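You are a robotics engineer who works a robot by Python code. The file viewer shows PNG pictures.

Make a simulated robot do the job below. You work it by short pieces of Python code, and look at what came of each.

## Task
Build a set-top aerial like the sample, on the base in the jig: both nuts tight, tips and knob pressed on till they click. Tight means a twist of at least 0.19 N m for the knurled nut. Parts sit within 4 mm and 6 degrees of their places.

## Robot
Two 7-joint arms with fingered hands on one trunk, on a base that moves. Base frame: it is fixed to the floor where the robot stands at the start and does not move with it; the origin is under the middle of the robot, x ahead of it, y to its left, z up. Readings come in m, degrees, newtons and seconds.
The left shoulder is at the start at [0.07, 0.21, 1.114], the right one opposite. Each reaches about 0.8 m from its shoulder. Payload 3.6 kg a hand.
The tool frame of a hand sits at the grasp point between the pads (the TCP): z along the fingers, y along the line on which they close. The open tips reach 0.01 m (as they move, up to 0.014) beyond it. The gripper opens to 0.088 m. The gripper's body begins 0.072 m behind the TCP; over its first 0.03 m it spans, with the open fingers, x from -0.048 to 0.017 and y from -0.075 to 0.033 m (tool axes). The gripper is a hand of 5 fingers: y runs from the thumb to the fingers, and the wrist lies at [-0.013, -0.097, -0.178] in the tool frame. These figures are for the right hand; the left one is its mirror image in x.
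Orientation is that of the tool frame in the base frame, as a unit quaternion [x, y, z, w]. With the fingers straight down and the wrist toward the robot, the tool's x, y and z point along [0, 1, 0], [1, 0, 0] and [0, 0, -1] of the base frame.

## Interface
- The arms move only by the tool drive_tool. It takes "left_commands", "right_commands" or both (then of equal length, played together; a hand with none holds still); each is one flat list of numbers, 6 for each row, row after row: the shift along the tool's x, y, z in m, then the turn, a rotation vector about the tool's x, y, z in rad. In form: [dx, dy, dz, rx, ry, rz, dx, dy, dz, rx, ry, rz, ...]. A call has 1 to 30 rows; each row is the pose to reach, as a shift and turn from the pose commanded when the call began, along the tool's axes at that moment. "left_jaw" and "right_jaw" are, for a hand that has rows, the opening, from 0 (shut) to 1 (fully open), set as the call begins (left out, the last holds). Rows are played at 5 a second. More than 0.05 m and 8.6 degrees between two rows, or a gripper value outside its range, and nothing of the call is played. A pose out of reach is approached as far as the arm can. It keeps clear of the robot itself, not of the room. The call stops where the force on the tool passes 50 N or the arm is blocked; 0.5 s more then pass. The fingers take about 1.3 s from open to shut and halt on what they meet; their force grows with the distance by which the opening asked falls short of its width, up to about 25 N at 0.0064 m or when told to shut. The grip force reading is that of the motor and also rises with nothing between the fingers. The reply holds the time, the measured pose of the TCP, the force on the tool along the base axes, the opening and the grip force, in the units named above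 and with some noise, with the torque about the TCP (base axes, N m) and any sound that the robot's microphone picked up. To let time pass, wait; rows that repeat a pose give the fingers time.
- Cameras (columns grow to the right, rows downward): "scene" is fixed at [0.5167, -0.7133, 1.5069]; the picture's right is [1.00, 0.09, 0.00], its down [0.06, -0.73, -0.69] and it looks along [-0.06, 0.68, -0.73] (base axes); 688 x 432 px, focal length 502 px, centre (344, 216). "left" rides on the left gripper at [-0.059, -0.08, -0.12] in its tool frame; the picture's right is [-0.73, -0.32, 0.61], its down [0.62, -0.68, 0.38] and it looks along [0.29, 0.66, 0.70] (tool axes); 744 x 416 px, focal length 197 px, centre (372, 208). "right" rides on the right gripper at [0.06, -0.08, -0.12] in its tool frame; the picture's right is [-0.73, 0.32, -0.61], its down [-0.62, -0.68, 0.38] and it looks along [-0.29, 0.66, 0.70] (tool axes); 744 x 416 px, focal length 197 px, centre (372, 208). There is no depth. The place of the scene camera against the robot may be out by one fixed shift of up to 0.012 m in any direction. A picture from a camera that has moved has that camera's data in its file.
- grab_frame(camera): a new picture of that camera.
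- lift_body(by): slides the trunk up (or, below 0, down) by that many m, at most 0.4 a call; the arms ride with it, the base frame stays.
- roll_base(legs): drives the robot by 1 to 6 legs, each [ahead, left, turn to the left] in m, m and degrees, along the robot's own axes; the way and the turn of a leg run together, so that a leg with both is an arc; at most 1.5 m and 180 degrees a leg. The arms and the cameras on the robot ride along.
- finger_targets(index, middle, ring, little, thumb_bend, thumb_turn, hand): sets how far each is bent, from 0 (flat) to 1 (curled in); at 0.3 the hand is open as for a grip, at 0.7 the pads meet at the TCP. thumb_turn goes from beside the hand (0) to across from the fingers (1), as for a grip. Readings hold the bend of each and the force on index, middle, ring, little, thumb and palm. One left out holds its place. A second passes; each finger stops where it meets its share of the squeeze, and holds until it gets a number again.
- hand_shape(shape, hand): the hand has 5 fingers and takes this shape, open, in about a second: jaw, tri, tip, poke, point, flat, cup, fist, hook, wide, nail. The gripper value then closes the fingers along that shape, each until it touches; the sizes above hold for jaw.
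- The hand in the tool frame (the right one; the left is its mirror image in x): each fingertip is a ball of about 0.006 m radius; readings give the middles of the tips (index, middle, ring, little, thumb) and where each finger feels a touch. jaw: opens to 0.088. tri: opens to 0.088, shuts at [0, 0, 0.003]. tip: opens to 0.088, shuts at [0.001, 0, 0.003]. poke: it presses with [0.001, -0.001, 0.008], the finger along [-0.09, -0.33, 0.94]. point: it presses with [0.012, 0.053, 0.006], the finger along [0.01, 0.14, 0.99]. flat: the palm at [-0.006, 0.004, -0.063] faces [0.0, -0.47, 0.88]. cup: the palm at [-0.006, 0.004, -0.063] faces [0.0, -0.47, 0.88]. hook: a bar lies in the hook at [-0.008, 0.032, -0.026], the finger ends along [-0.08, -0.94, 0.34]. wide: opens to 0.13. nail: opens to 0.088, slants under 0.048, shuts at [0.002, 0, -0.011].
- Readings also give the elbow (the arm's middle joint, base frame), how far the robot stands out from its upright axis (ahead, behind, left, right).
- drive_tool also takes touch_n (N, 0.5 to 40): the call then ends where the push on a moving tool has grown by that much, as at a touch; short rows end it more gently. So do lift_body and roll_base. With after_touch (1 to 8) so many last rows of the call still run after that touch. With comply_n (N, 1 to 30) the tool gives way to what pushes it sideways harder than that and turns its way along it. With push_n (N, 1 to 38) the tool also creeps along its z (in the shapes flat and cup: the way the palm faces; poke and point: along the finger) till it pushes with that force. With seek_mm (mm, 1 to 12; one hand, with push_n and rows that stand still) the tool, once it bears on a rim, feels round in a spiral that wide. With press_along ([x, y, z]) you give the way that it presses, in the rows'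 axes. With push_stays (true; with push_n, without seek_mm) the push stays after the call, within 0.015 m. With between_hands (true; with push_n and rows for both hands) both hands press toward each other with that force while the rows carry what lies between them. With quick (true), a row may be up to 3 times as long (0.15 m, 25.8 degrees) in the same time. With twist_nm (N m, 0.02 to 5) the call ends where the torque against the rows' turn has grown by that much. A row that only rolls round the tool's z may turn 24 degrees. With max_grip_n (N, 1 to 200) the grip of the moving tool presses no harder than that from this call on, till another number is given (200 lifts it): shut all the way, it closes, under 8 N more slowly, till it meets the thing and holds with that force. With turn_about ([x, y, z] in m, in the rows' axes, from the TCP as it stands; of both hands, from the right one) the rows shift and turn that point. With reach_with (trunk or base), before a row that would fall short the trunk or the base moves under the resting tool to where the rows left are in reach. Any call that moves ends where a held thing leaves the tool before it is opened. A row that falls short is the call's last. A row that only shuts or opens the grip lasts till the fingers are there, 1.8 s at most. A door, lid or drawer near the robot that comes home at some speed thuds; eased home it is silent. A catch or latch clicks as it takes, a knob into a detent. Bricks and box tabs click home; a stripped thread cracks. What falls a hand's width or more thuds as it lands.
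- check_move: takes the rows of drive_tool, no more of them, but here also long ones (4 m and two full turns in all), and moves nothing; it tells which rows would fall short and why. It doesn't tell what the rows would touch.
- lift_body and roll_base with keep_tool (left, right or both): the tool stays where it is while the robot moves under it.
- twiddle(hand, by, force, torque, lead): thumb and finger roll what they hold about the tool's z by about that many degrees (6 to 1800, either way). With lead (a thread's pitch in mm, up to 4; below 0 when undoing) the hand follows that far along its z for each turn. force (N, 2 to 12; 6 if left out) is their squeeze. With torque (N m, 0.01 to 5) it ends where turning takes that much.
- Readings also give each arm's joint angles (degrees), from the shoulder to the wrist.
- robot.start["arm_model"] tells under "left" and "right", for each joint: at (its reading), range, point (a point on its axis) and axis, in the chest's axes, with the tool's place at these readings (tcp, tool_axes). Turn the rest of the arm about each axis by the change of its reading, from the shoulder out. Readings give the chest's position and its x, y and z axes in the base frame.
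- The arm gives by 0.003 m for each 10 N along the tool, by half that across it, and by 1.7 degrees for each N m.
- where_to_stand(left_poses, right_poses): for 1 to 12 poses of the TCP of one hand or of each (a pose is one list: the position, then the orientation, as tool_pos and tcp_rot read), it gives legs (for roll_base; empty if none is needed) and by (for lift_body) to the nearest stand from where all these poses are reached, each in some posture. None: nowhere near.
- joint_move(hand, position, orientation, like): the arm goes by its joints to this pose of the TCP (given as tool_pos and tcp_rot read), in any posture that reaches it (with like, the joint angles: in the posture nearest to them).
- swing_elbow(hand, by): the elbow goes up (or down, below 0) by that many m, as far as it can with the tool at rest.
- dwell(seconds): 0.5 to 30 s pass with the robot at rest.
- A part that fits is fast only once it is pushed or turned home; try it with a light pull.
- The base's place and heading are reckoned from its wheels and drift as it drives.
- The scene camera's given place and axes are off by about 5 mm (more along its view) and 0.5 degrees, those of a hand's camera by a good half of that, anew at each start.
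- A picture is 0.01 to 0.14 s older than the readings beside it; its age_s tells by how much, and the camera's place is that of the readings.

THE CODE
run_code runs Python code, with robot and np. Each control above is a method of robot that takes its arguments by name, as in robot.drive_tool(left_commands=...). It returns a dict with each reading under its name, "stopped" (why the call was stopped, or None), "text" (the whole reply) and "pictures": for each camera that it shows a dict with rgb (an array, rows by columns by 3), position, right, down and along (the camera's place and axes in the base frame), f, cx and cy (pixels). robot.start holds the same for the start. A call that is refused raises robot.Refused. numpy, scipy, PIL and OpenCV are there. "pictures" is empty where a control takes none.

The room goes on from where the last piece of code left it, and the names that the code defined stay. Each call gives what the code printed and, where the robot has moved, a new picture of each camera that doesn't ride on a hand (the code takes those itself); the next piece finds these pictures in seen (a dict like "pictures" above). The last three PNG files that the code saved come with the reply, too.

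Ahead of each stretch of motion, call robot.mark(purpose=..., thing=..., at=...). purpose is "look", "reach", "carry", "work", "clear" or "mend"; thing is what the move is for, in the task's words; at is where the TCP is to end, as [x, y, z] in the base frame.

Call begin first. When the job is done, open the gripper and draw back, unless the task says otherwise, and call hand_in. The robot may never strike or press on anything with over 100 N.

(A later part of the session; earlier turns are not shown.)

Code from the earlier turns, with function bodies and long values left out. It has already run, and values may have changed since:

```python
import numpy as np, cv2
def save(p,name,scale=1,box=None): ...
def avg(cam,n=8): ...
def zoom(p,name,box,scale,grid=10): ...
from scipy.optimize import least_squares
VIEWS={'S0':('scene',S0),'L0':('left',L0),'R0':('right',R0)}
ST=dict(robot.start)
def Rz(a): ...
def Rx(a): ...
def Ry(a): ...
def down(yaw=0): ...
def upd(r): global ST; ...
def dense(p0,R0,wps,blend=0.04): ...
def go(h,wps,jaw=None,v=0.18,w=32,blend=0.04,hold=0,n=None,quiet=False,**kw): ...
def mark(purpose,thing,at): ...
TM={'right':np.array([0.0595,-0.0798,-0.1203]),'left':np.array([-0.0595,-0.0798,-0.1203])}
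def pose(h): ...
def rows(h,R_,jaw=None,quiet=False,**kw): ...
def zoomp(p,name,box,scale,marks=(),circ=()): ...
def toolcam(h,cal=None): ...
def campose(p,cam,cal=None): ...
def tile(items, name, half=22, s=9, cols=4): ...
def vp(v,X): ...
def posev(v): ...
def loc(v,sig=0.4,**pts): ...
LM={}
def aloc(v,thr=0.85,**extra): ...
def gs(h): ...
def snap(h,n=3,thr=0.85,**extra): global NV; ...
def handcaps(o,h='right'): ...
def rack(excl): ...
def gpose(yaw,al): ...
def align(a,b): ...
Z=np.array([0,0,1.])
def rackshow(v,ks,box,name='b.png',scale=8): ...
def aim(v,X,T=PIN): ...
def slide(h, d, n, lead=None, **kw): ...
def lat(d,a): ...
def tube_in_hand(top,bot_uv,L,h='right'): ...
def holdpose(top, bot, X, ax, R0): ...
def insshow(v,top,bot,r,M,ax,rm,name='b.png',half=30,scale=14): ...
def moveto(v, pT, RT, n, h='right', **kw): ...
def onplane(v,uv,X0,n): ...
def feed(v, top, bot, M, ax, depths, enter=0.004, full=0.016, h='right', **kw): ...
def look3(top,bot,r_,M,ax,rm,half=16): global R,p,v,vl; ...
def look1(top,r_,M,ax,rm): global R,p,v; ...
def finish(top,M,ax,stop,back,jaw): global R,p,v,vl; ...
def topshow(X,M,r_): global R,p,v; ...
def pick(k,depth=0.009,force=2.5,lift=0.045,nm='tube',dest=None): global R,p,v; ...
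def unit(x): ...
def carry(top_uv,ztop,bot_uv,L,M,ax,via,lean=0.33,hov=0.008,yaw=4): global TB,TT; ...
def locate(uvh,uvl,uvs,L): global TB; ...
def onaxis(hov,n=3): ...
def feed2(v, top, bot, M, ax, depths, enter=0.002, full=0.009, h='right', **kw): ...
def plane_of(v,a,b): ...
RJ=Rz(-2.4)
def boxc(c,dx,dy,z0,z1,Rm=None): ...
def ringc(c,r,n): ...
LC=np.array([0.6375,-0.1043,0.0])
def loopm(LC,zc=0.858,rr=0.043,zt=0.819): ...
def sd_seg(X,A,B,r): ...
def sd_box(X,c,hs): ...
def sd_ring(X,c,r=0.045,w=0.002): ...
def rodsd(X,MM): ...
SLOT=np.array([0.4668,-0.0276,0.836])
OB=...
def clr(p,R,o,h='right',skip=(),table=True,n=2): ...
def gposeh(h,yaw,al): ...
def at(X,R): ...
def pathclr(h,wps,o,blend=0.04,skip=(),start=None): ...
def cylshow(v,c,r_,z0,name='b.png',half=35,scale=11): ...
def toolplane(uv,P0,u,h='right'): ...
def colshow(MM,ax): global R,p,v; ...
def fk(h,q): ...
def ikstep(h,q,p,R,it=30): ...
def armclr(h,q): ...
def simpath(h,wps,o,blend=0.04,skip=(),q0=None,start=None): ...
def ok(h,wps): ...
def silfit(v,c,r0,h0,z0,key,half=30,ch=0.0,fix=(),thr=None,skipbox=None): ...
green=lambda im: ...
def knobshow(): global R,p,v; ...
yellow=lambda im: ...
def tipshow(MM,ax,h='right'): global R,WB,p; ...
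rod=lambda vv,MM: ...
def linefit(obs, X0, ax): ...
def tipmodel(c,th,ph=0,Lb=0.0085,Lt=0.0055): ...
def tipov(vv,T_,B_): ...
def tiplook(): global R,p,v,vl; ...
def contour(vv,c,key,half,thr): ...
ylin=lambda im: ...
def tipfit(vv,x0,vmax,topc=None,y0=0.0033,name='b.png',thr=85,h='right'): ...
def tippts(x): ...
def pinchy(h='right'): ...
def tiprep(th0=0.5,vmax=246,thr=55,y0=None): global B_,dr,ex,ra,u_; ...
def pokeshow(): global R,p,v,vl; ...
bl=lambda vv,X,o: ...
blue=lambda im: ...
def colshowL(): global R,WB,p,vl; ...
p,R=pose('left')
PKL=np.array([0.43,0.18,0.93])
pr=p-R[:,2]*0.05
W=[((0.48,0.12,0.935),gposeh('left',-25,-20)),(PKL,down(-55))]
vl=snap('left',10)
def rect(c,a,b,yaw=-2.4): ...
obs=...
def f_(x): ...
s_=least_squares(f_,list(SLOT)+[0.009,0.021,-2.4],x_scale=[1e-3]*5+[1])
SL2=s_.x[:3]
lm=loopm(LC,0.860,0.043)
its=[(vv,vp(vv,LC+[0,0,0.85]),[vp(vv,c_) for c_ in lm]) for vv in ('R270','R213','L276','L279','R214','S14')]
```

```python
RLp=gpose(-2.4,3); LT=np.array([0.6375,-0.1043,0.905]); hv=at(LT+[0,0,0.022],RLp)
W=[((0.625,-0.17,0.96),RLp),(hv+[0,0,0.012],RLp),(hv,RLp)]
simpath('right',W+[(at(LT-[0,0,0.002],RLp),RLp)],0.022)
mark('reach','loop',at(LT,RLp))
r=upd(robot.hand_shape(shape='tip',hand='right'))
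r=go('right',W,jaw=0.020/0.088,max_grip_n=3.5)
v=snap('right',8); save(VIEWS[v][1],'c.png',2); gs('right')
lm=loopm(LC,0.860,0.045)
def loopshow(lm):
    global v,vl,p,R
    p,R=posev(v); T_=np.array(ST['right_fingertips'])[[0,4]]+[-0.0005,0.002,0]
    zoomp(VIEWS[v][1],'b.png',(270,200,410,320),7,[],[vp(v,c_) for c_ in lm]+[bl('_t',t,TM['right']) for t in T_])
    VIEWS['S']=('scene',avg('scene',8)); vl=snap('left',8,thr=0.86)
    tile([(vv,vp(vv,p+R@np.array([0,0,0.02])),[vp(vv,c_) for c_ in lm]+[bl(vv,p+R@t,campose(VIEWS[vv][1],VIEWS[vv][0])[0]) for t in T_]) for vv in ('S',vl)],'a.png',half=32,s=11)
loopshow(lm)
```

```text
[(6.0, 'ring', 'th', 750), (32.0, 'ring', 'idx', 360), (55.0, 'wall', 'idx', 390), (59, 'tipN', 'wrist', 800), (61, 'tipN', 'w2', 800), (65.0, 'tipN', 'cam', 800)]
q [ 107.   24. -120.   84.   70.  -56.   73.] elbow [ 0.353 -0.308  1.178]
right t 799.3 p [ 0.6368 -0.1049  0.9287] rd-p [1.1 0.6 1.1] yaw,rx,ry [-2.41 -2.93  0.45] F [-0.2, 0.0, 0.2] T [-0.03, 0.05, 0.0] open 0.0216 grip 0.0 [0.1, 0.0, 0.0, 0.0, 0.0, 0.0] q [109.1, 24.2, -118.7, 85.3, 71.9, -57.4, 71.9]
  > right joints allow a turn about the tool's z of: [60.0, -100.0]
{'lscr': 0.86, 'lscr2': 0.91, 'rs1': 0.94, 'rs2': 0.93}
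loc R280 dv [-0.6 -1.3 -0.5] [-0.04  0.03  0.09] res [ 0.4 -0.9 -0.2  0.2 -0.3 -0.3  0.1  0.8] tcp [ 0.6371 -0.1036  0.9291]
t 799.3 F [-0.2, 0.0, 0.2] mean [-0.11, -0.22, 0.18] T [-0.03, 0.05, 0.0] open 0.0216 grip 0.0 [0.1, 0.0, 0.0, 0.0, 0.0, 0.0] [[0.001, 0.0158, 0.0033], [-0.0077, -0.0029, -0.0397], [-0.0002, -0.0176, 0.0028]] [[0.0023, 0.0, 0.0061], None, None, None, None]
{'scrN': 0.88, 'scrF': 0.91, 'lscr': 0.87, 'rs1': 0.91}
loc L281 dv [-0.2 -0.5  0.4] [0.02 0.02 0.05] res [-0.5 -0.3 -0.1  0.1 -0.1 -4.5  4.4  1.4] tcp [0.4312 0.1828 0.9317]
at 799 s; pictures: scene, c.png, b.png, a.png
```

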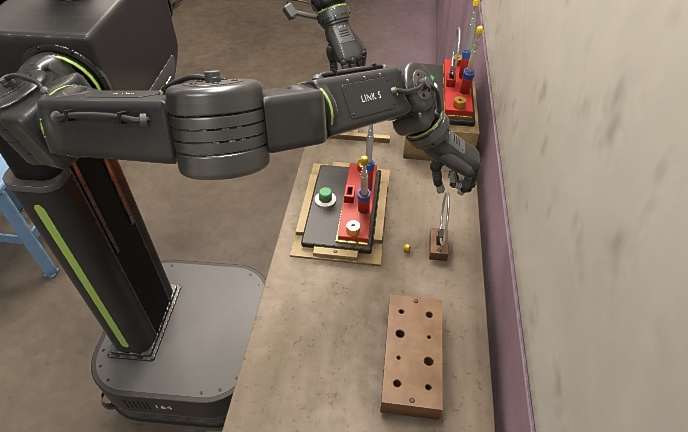

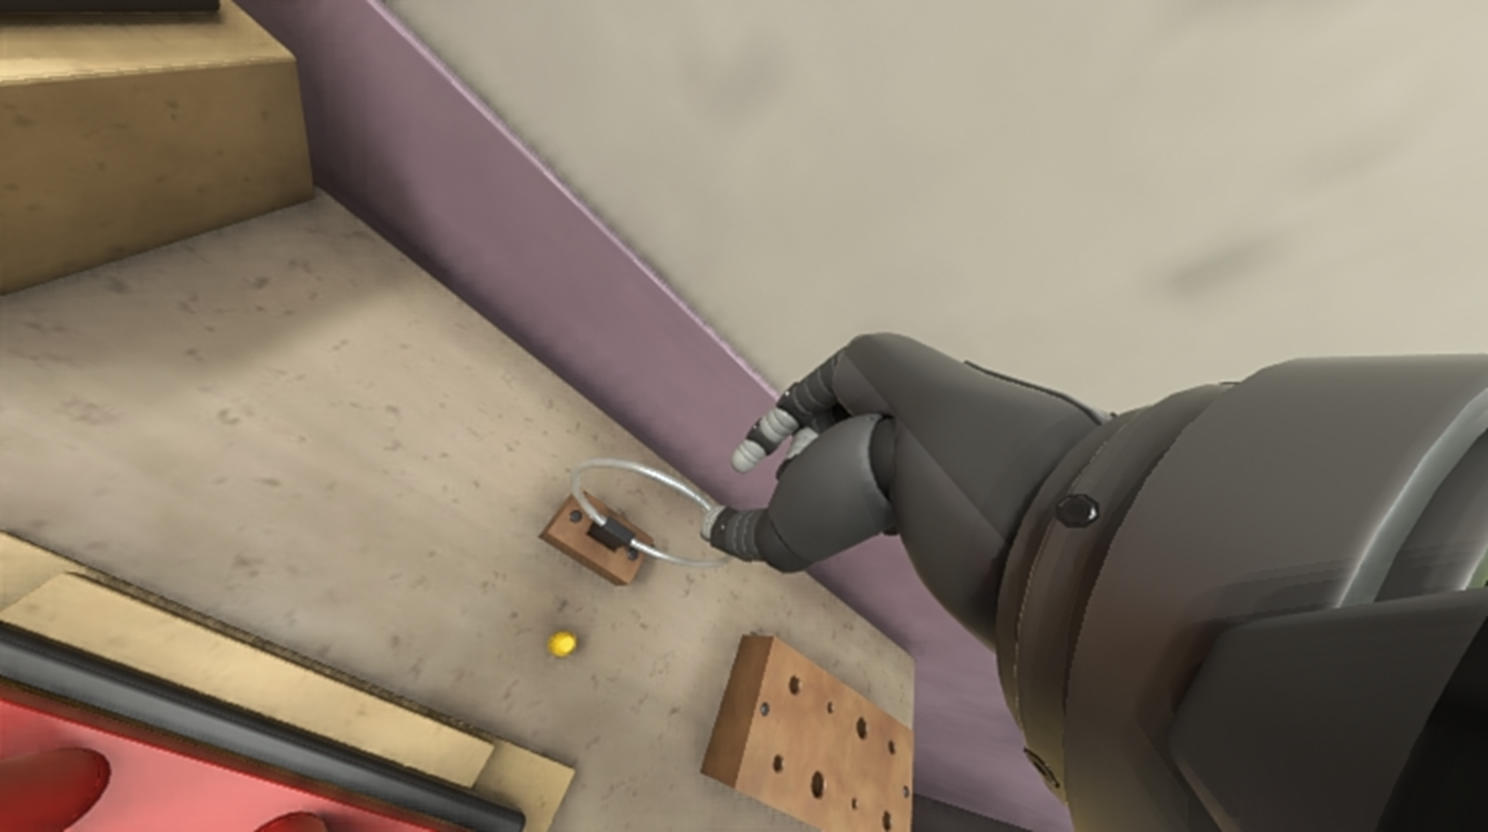

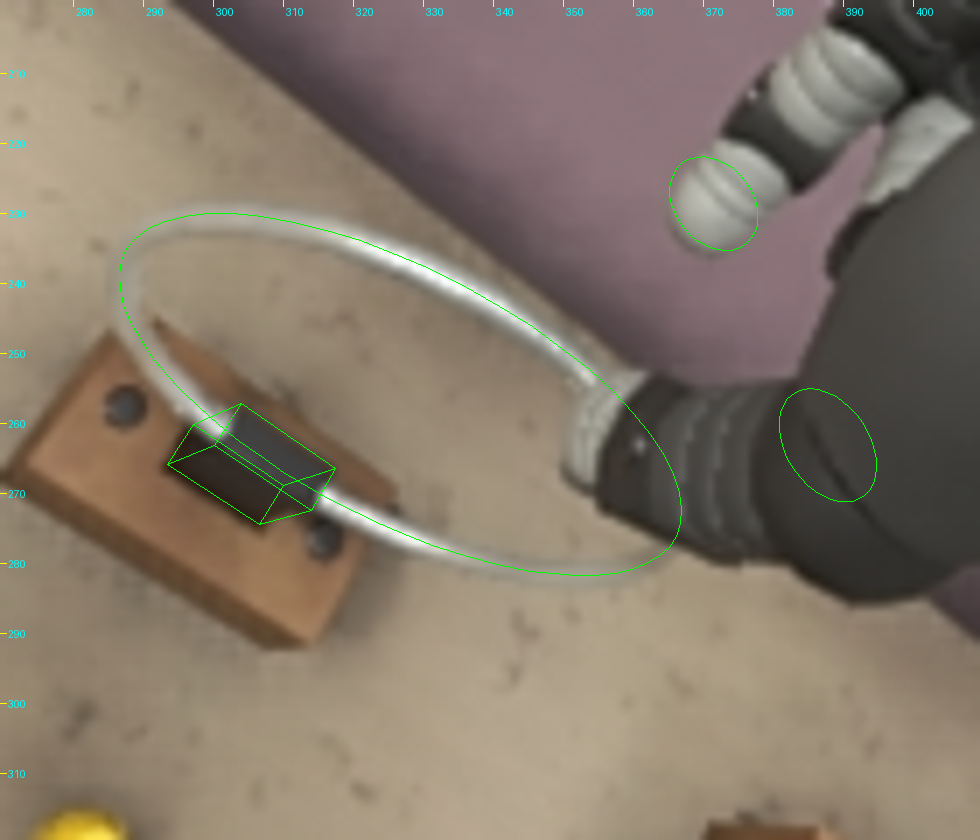

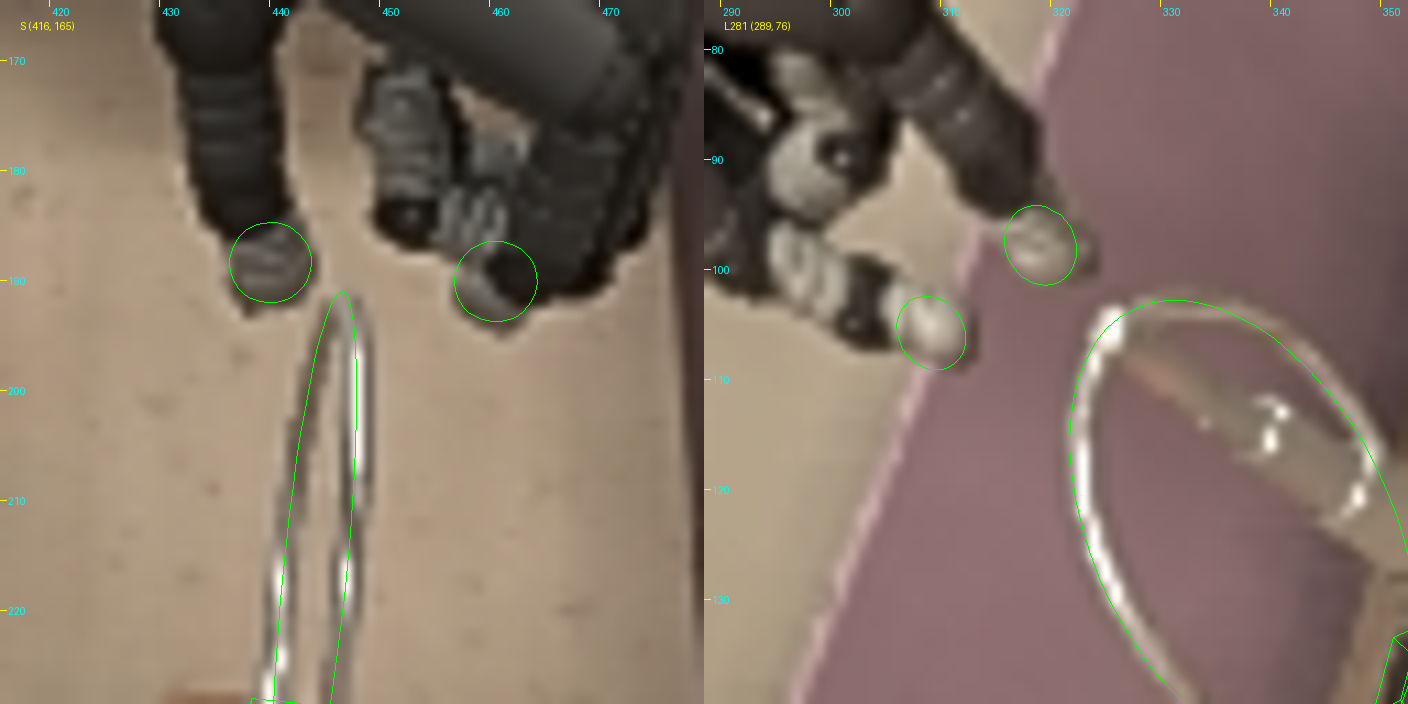

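```python
VIEWS['_t']=('right',toolcam('right'))
PW=np.array([-0.0003,0.001,0.003]); d=aim(v,LT+[0,-0.001,-0.0015],PW); print(d)
r=slide('right',d,6,lead=R.T@lat(R@d,Z),touch_n=2.5)
v=snap('right',8); loopshow(lm); print(aim(v,LT+[0,-0.001,-0.0015],PW))
```

```text
[-0.0001 -0.0004  0.0226]
right t 801.1 p [ 0.6358 -0.1066  0.9081] rd-p [1.6 0.2 0.2] yaw,rx,ry [-2.42 -2.88  0.43] F [0.3, 0.4, -0.6] T [0.01, 0.02, -0.03] open 0.0216 grip 0.2 [0.0, 0.1, 0.1, 0.0, 0.1, 0.1] q [106.7, 24.3, -119.3, 85.2, 69.2, -56.1, 73.6]
  > right joints allow a turn about the tool's z of: [70.0, -100.0]
{'lscr': 0.89, 'lscr2': 0.9, 'rs1': 0.95, 'rs2': 0.95}
loc R282 dv [ 0.1 -1.1  0.7] [-0.01  0.06  0.09] res [ 0.6 -0.4 -0.1  0.2 -0.4 -0.4 -0.   0.6] tcp [ 0.6371 -0.1063  0.9082]
{'scrN': 0.88, 'scrF': 0.92, 'lscr': 0.86, 'rs1': 0.9}
loc L283 dv [-0.2 -0.5  0.4] [0.01 0.02 0.06] res [-0.4 -0.2 -0.1  0.1 -0.1 -4.5  4.4  1.4] tcp [0.4313 0.1827 0.9317]
[ 0.0016 -0.0007  0.0016]
at 801 s; pictures: scene, b.png, a.png
```

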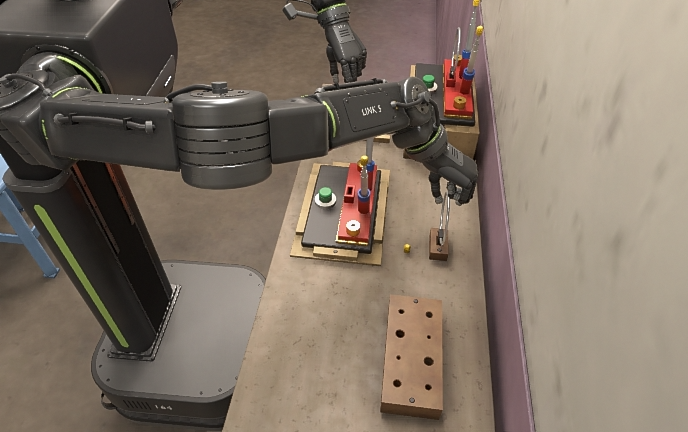

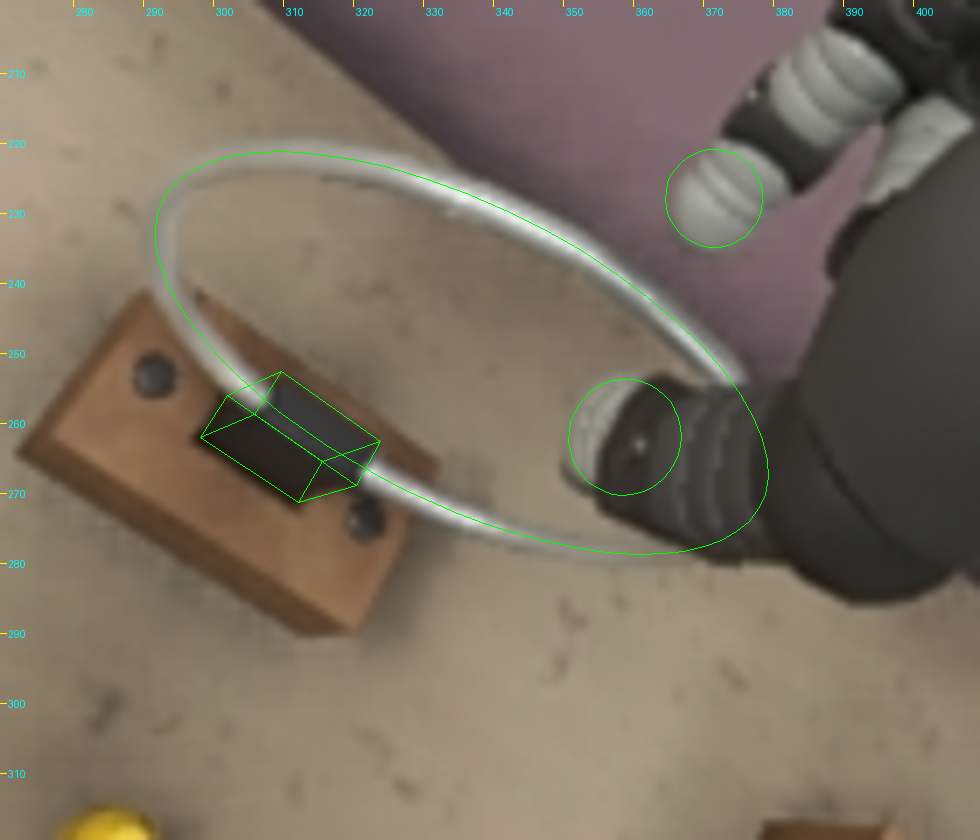

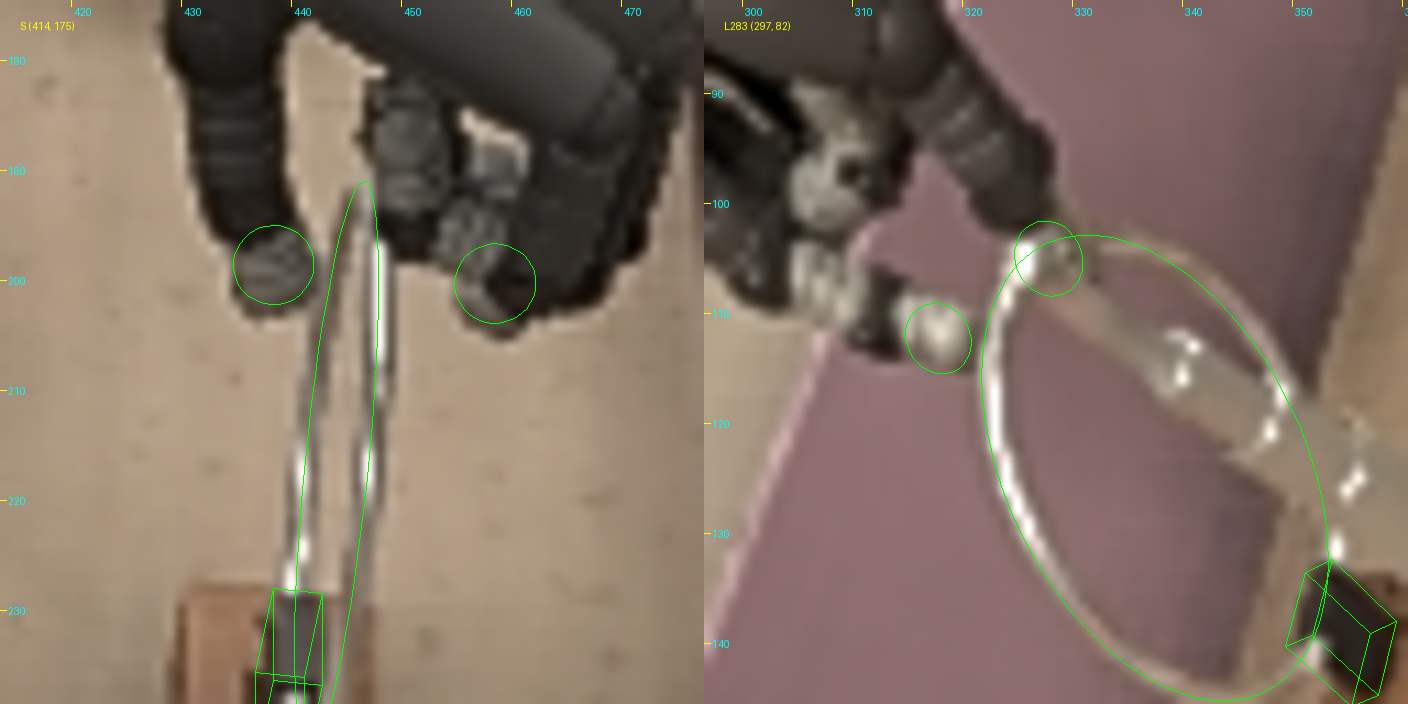

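```python
d=np.array([0.0013,-0.0003,0.0012])
r=rows('right',[list(d)+[0,0,0]]*4,jaw=0.001/0.088,max_grip_n=3.5); gs('right')
v=snap('right',8); loopshow(lm)
```

```text
right t 802.5 p [ 0.6355 -0.106   0.907 ] rd-p [ 1.   0.1 -1.2] yaw,rx,ry [-2.34 -2.91  0.36] F [-0.2, 0.6, 0.4] T [0.01, 0.0, 0.04] open 0.0025 grip 3.9 [0.1, 0.0, 0.0, 0.1, 0.0, 0.1] q [106.6, 24.3, -119.4, 85.4, 68.9, -56.1, 73.9]
  > right joints allow a turn about the tool's z of: [70.0, -100.0]
t 802.5 F [-0.2, 0.6, 0.4] mean [-0.09, 0.09, -0.04] T [0.01, 0.0, 0.04] open 0.0025 grip 3.9 [0.1, 0.0, 0.0, 0.1, 0.0, 0.1] [[0.0008, 0.0052, 0.0033], [-0.0083, -0.0037, -0.0411], [-0.0005, -0.0051, 0.0017]] [[0.0023, 0.0, 0.0061], None, None, None, None]
{'lscr': 0.94, 'lscr2': 0.91, 'rs1': 0.94, 'rs2': 0.91}
loc R284 dv [-0.8 -0.8  0.5] [-0.02  0.01  0.1 ] res [ 0.1 -0.2  0.   0.1 -0.2 -0.6 -0.1  0.7] tcp [ 0.6361 -0.1052  0.9064]
{'scrN': 0.88, 'scrF': 0.91, 'lscr': 0.86, 'rs1': 0.9}
loc L285 dv [-0.2 -0.5  0.4] [0.01 0.02 0.05] res [-0.5 -0.2 -0.1  0.1 -0.2 -4.5  4.4  1.4] tcp [0.4313 0.1828 0.9317]
at 803 s; pictures: scene, b.png, a.png
```

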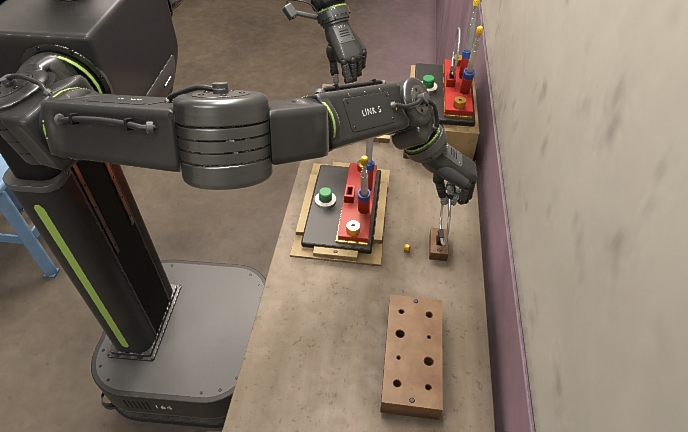

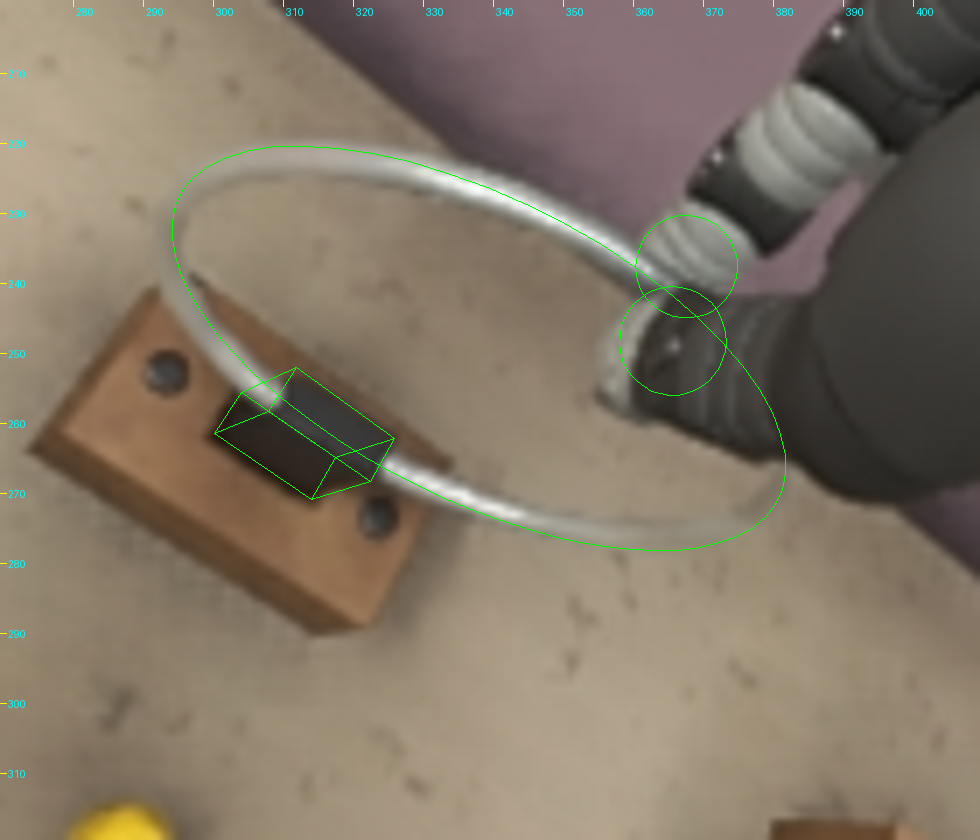

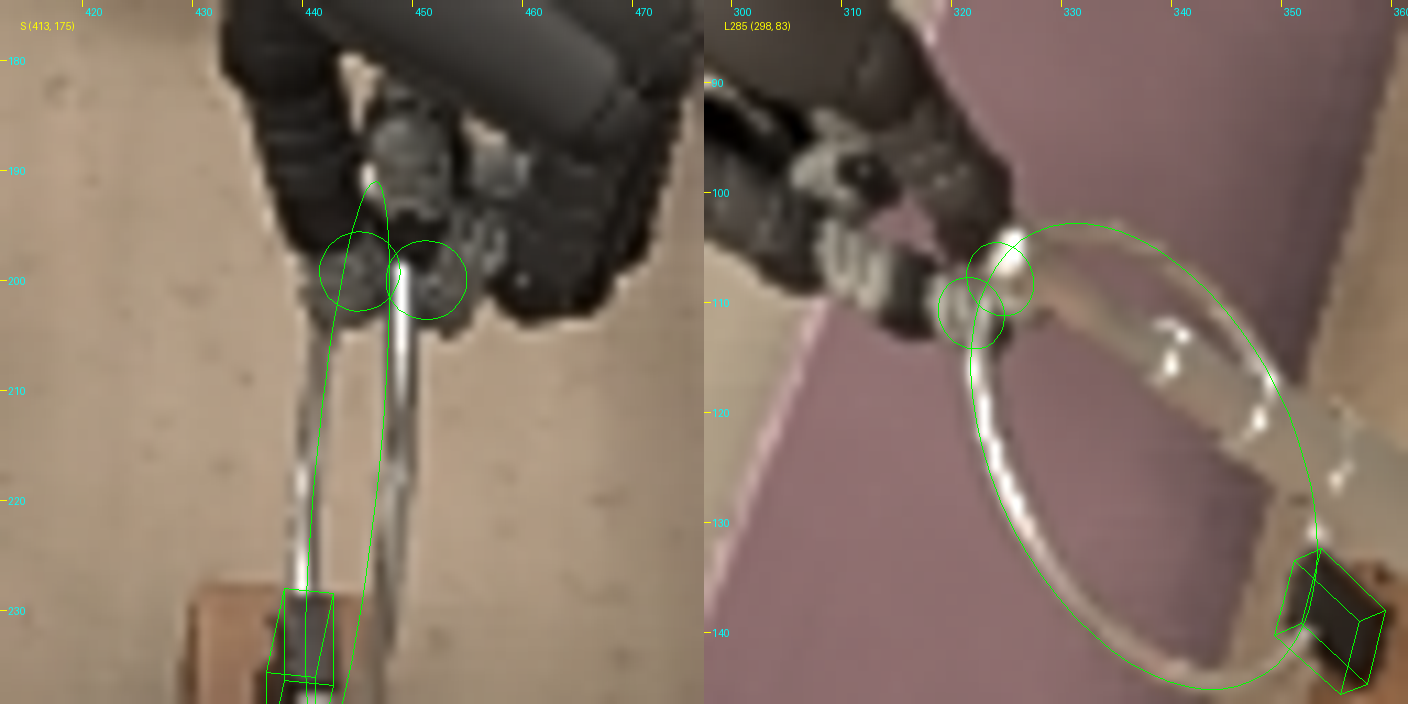

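```python
mark('carry','loop',[0.4666,-0.0276,0.945])
r=slide('right',R.T@np.array([0.0006,0,0.008]),3); gs('right')
v=snap('right',8); loopshow(lm); zoomp(VIEWS[v][1],'c.png',(338,220,390,265),18,[],[])
```

```text
right t 803.5 p [ 0.6368 -0.1048  0.9136] rd-p [ 0.5 -0.7  1.4] yaw,rx,ry [-2.41 -2.89  0.3 ] F [-0.9, 0.3, -1.0] T [0.02, -0.03, -0.02] open 0.0 grip 2.9 [0.0, 0.1, 0.0, 0.0, 0.0, 0.0] q [107.2, 24.3, -118.8, 85.3, 69.8, -56.8, 73.0]
  > right joints allow a turn about the tool's z of: [70.0, -100.0]
t 803.5 F [-0.9, 0.3, -1.0] mean [-0.09, 0.09, -0.04] T [0.02, -0.03, -0.02] open 0.0 grip 2.9 [0.0, 0.1, 0.0, 0.0, 0.0, 0.0] [[0.0006, 0.0044, 0.0027], [-0.0085, -0.0027, -0.0447], [-0.001, -0.0044, 0.0028]] [[0.0023, 0.0, 0.0061], None, None, None, None]
{'lscr': 0.89, 'lscr2': 0.88, 'rs1': 0.95, 'rs2': 0.9}
loc R286 dv [-0.  -0.1 -0.1] [-0.05  0.04  0.03] res [-0.3  0.2  0.2 -0.   0.1 -0.7  0.   0.5] tcp [ 0.6368 -0.1048  0.9137]
{'scrN': 0.88, 'scrF': 0.91, 'rs1': 0.91}
loc L287 dv [-0.2 -0.5  0.7] [-0.04  0.05  0.03] res [-0.4 -0.6 -0.2 -0.1  4.4  1.1] tcp [0.4314 0.1829 0.9313]
at 804 s; pictures: scene, b.png, a.png, c.png
```

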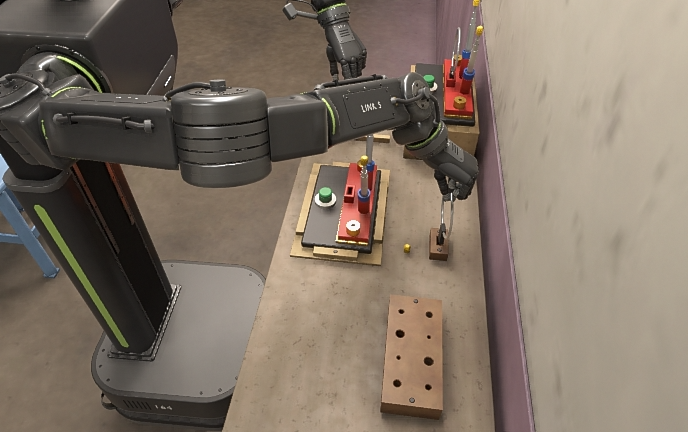

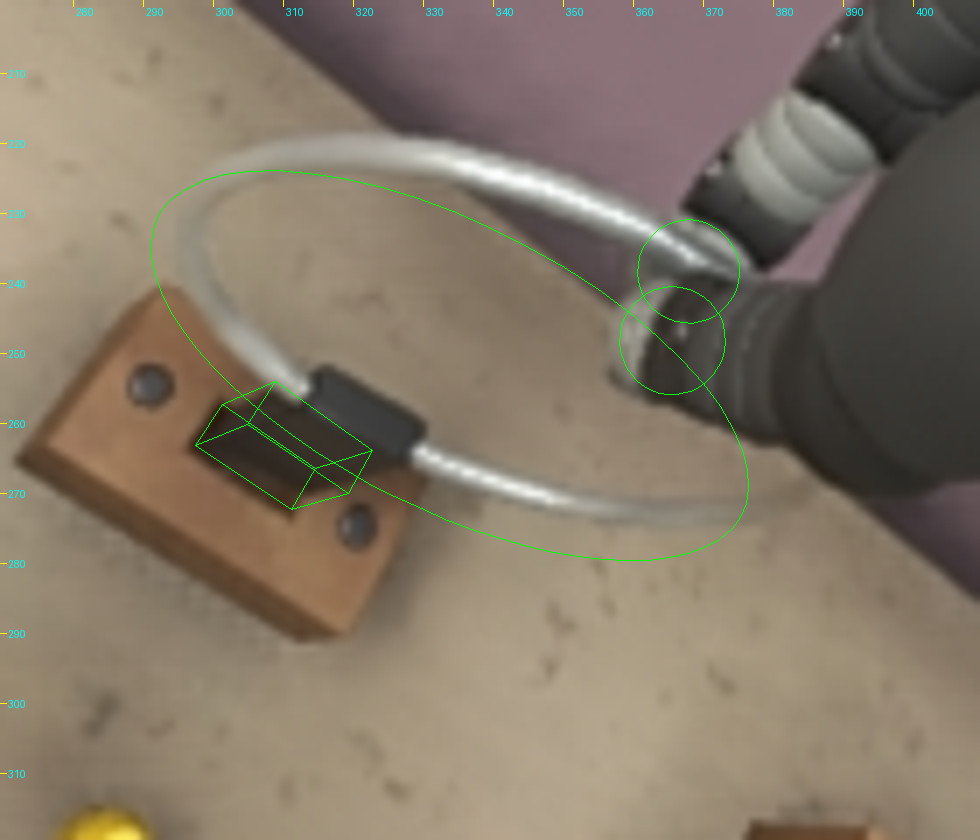

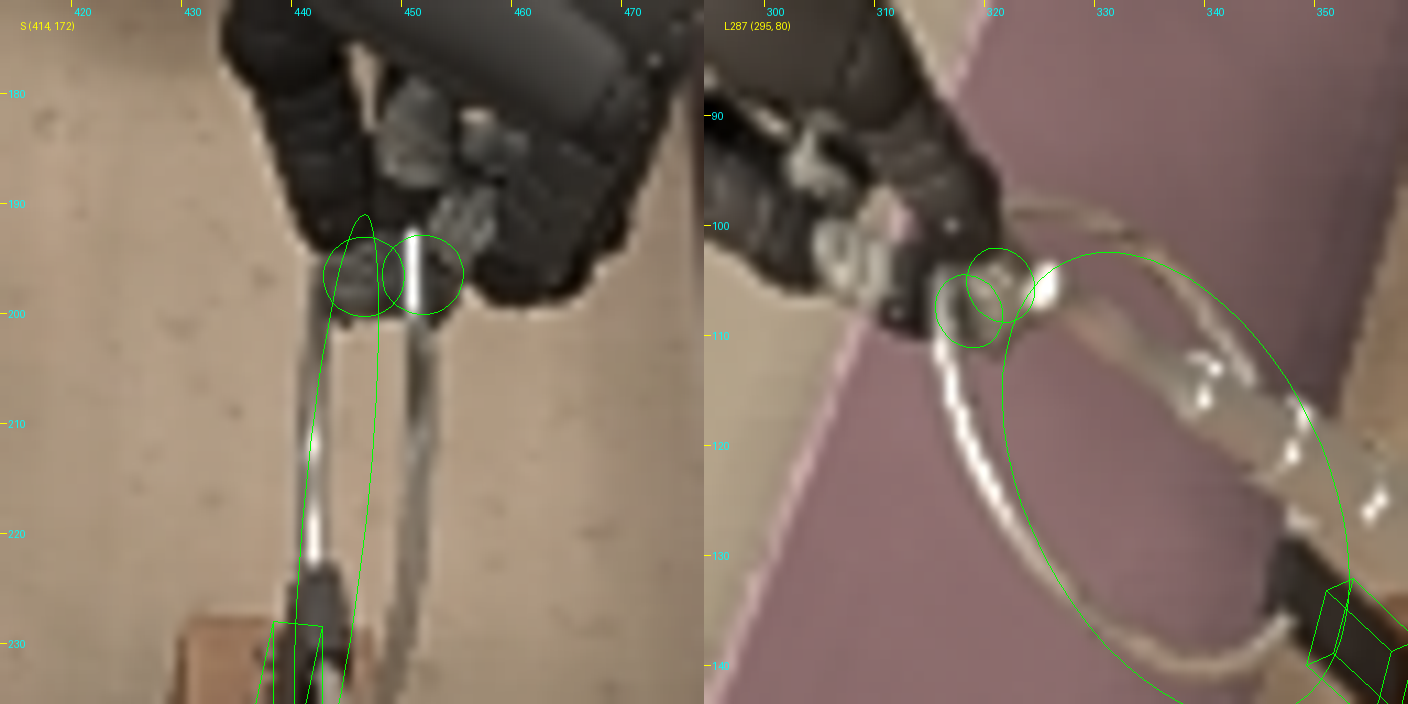

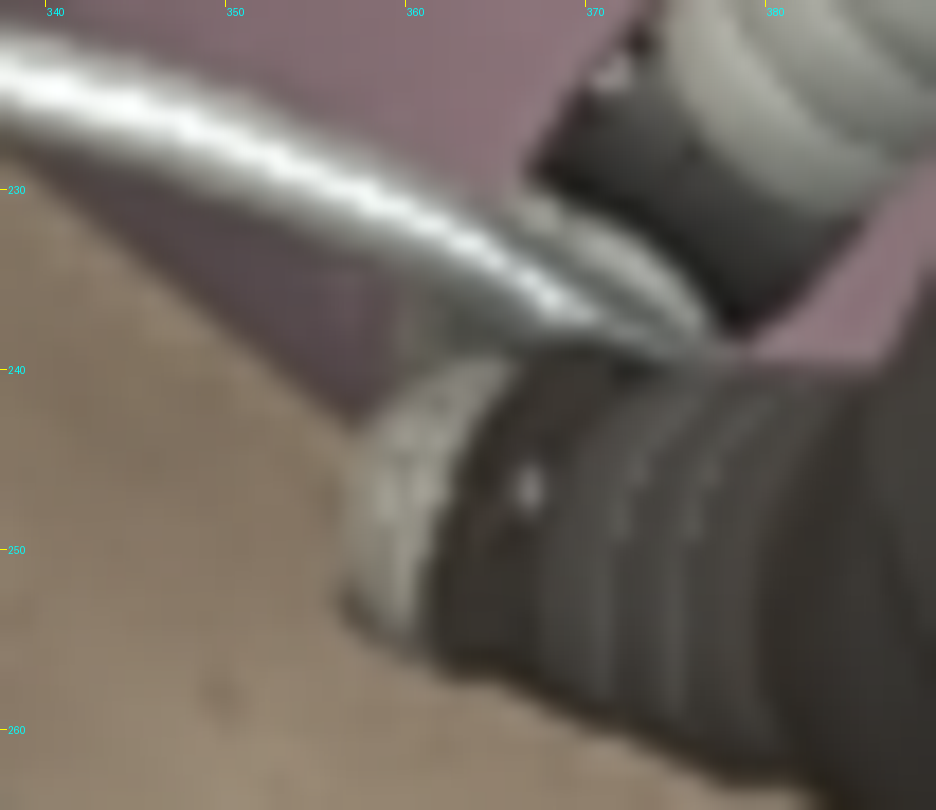

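```python
p,R=pose('right'); RS=gpose(-9,3)
W=[(p+[0,0,0.06],R),((0.575,-0.19,0.992),R),((0.452,-0.19,0.992),RS),((0.452,-0.07,0.99),RS),(np.array([0.4655,-0.0276,0.972]),RS)]
del OB['ring']; simpath('right',W,0.0)
X,Q=dense(p,R,W,0.04); m=[min(OB[k](ringc(x_+[0,0,-0.04],0.047,[1,0,0])).min() for k in ('rodN','tipN','rodF')) for x_ in X[::10]]; print('ring clearance',round(min(m)*1000))
print(ok('right',W))
r=go('right',W,v=0.12,blend=0.04); gs('right')
v=snap('right',4); save(VIEWS[v][1],'c.png',2); vl=snap('left',4,thr=0.86); zoom(VIEWS[vl][1],'b.png',(320,40,470,170),7); VIEWS['S']=('scene',avg('scene',4)); zoom(VIEWS['S'][1],'a.png',(310,110,400,220),8)
```

```text
[(24.0, 'tipN', 'idx', 750), (30.0, 'rodN', 'idx', 760), (30.0, 'tipN', 'mid', 820), (32.0, 'tipN', 'ring', 890), (38.0, 'rodN', 'mid', 850), (39.0, 'rodN', 'ring', 890)]
q [ 120.   20. -112.  118.   74.  -79.  107.] elbow [ 0.333 -0.289  1.249]
ring clearance 24
every row is in reach
right t 808.3 p [ 0.4656 -0.0276  0.9719] rd-p [ 0.5 -0.3  0.7] yaw,rx,ry [-9.14 -3.    0.46] F [-0.5, -0.2, -0.3] T [0.01, -0.02, 0.03] open 0.0 grip 3.3 [0.0, 0.1, 0.0, 0.0, 0.0, 0.0] q [128.5, 16.3, -120.3, 118.3, 78.7, -70.8, 109.5]
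  > right joints allow a turn about the tool's z of: [70.0, -150.0]
t 808.3 F [-0.5, -0.2, -0.3] mean [-0.09, 0.09, -0.04] T [0.01, -0.02, 0.03] open 0.0 grip 3.3 [0.0, 0.1, 0.0, 0.0, 0.0, 0.0] [[0.0005, 0.0031, 0.0036], [-0.0071, -0.0029, -0.0463], [-0.001, -0.0044, 0.0028]] [[0.0023, 0.0, 0.0061], None, None, None, None]
{'scrN': 0.97, 'scrF': 0.97, 'lscr': 0.88, 'lscr2': 0.92, 'rs2': 0.94}
loc R288 dv [ 0.6  0.1 -0.1] [-0.03  0.05  0.  ] res [ 0.2  0.1  0.1  0.1 -0.3 -0.4  0.  -0.1  0.   0.5] tcp [ 0.4655 -0.0282  0.9724]
{'scrN': 0.87, 'scrF': 0.9, 'rs1': 0.9}
loc L289 dv [-0.1 -0.4  0.7] [-0.05  0.05  0.02] res [-0.5 -0.6 -0.2 -0.1  4.3  1.1] tcp [0.4312 0.183  0.9313]
at 808 s; pictures: scene, c.png, b.png, a.png
```

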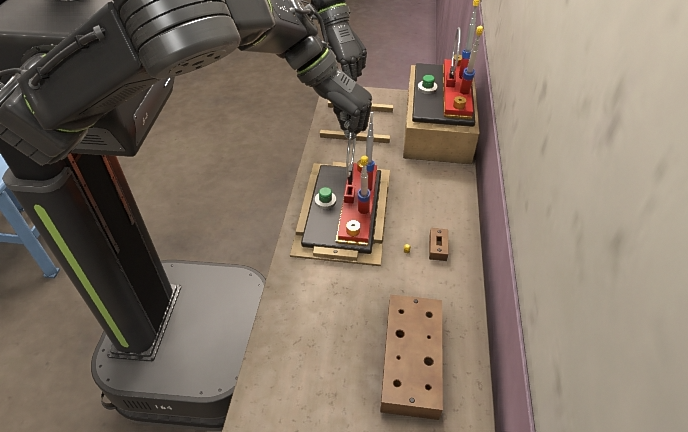

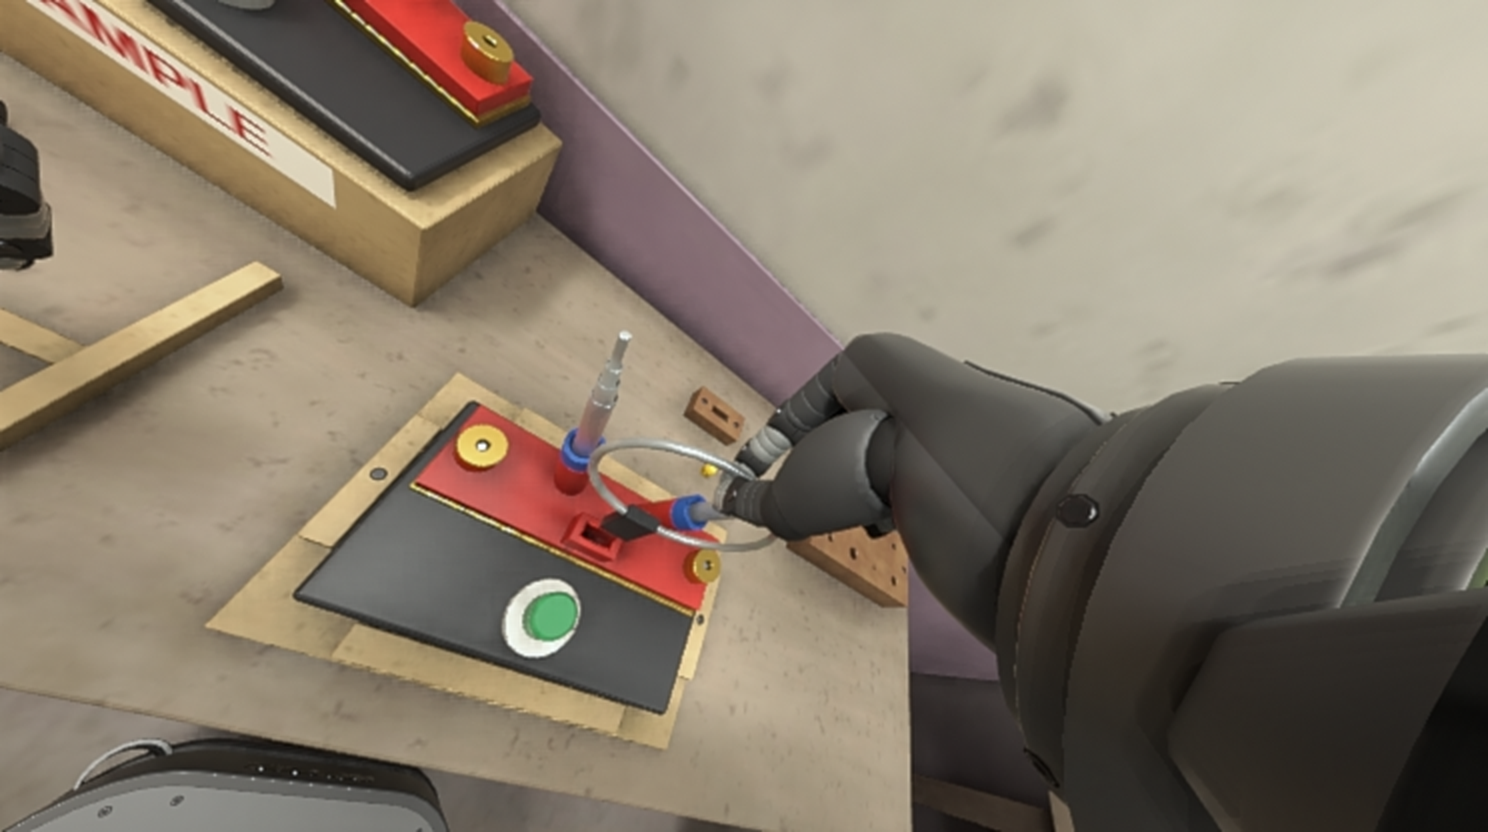

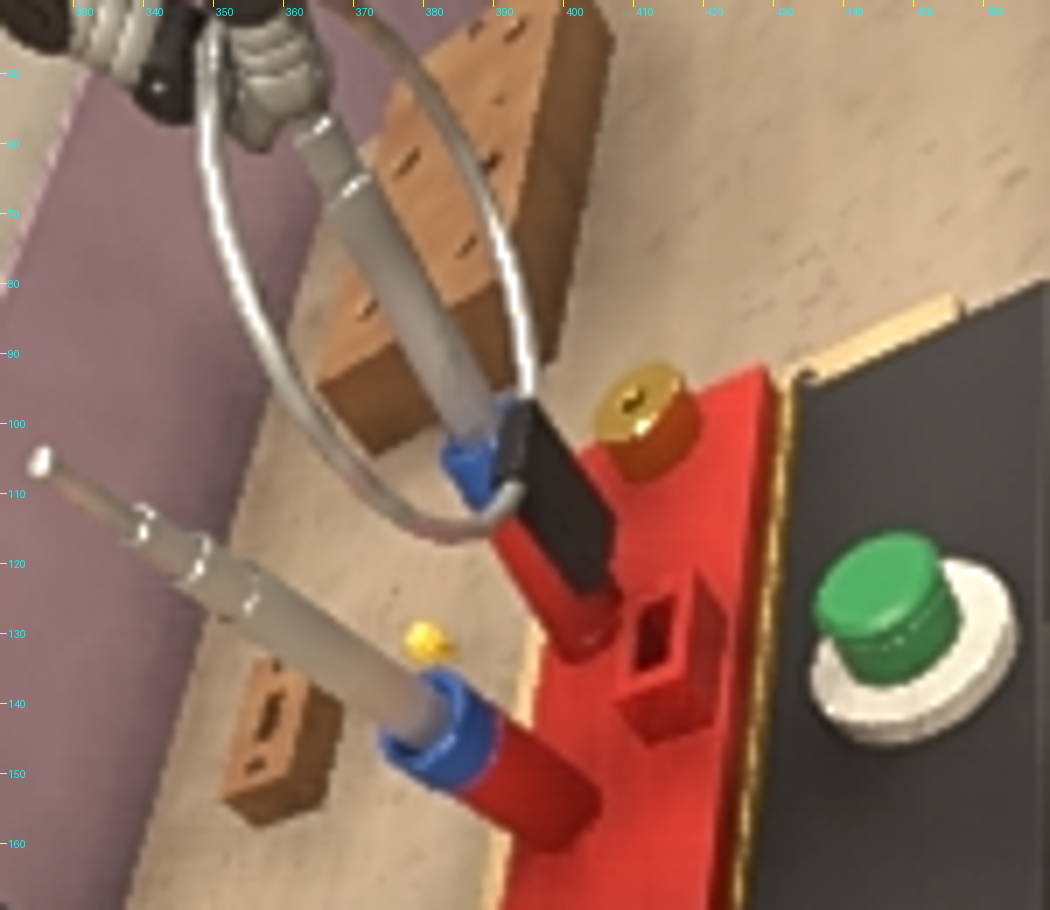

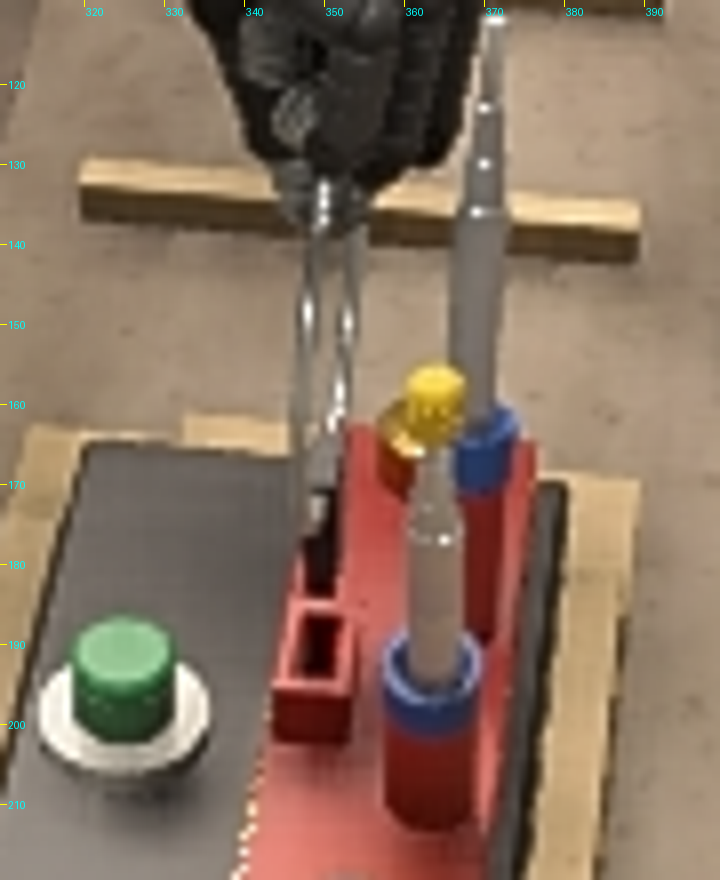

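```python
from scipy.ndimage import map_coordinates
def loopR(x): return Rz(x[3])@Ry(x[4])@Rx(x[5])
def ringpts(x,t): # x: ring centre, yaw, pitch, roll ; t from the top, +y positive
    t=np.radians(np.atleast_1d(t)); return x[:3]+(0.045*np.c_[0*t,np.sin(t),np.cos(t)])@loopR(x).T
def plugc(x,L=0.036,zt=-0.041):
    return [x[:3]+c_@loopR(x).T for c_ in boxc([0,0,0],0.004,0.010,zt-L,zt,np.eye(3))]
def ridge(vv,x,ts,W_):
    P=VIEWS[vv][1]; im=P['rgb'].astype(float); o=campose(P,VIEWS[vv][0])[0]; out=[]
    for t in ts:
        X=ringpts(x,[t-0.5,t,t+0.5]); U=vp(vv,X); tg=unit(U[2]-U[0]); n=np.array([-tg[1],tg[0]])
        s3=unit(np.cross(X[2]-X[0],X[1]-o)); w=abs((vp(vv,X[1]+0.002*s3)-U[1])@n)
        s=np.arange(-W_-w-2.5,W_+w+2.51,0.1); pr_=np.mean([[map_coordinates(im[...,c],[(U[1]+k*tg+s[:,None]*n)[:,1]-0.5,(U[1]+k*tg+s[:,None]*n)[:,0]-0.5],order=1) for c in range(3)] for k in (-1,0,1)],0)
        g=np.minimum(np.linalg.norm(np.gradient(pr_,axis=1),axis=0),4); cs=np.arange(-W_,W_+0.01,0.1)
        sc=np.sqrt(np.interp(cs-w-0.1,s,g)*np.interp(cs+w+0.1,s,g)); k=np.argmax(sc)
        if sc[k]>0.8: out.append((vv,t,U[1]+cs[k]*n,n))
    return out
def loopshow2(x,views,L=0.036,O=()):
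    for vv,nm in zip(views,('b.png','c.png','a.png')):
        cur=[vp(vv,ringpts(x,np.arange(0,361,5)))]+[vp(vv,c_) for c_ in plugc(x,L)]+[vp(vv,rect(SL2,0.0088,0.0209,-1.9))]
        U=np.vstack(cur); b=(int(U[:,0].min()-8),int(U[:,1].min()-8),int(U[:,0].max()+8),int(U[:,1].max()+8))
        zoomp(VIEWS[vv][1],nm,b,int(min(950/(b[3]-b[1]),1200/(b[2]-b[0]))),[o_[2] for o_ in O if o_[0]==vv],cur)
LM_rs1=LM.pop('rs1') if False else None
vl=snap('left',12,thr=2); pts_=aloc(vl,0.86); pts_.pop('rs1',None); pts_.pop('lscr',None); VIEWS[vl][1].pop('dv',None); loc(vl,**pts_)
v=snap('right',12); VIEWS['S']=('scene',avg('scene',16)); p,R=posev(v)
xl=np.r_[p[0]+0.001,p[1],p[2]+0.004-0.045,-5,0,0]; loopshow2(xl,(v,vl,'S'))
```

```text
{}
{'scrN': 0.87, 'scrF': 0.9, 'rs1': 0.9}
loc L290 dv [-0.1 -0.4  0.7] [-0.05  0.05  0.02] res [-0.5 -0.6 -0.2 -0.1  4.3  1. ] tcp [0.4312 0.183  0.9313]
loc L290 dv [-0.3 -0.2 -0.1] [ 0.02 -0.02 -0.03] res [-0.2 -0.1  0.1  0.1] tcp [0.431  0.1834 0.932 ]
{'scrN': 0.96, 'scrF': 0.97, 'lscr': 0.88, 'lscr2': 0.92, 'rs2': 0.94}
loc R291 dv [ 0.6  0.1 -0.1] [-0.02  0.05  0.  ] res [ 0.2  0.1  0.1  0.1 -0.3 -0.4  0.  -0.1  0.   0.5] tcp [ 0.4655 -0.0281  0.9724]
at 808 s; pictures: b.png, c.png, a.png
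```

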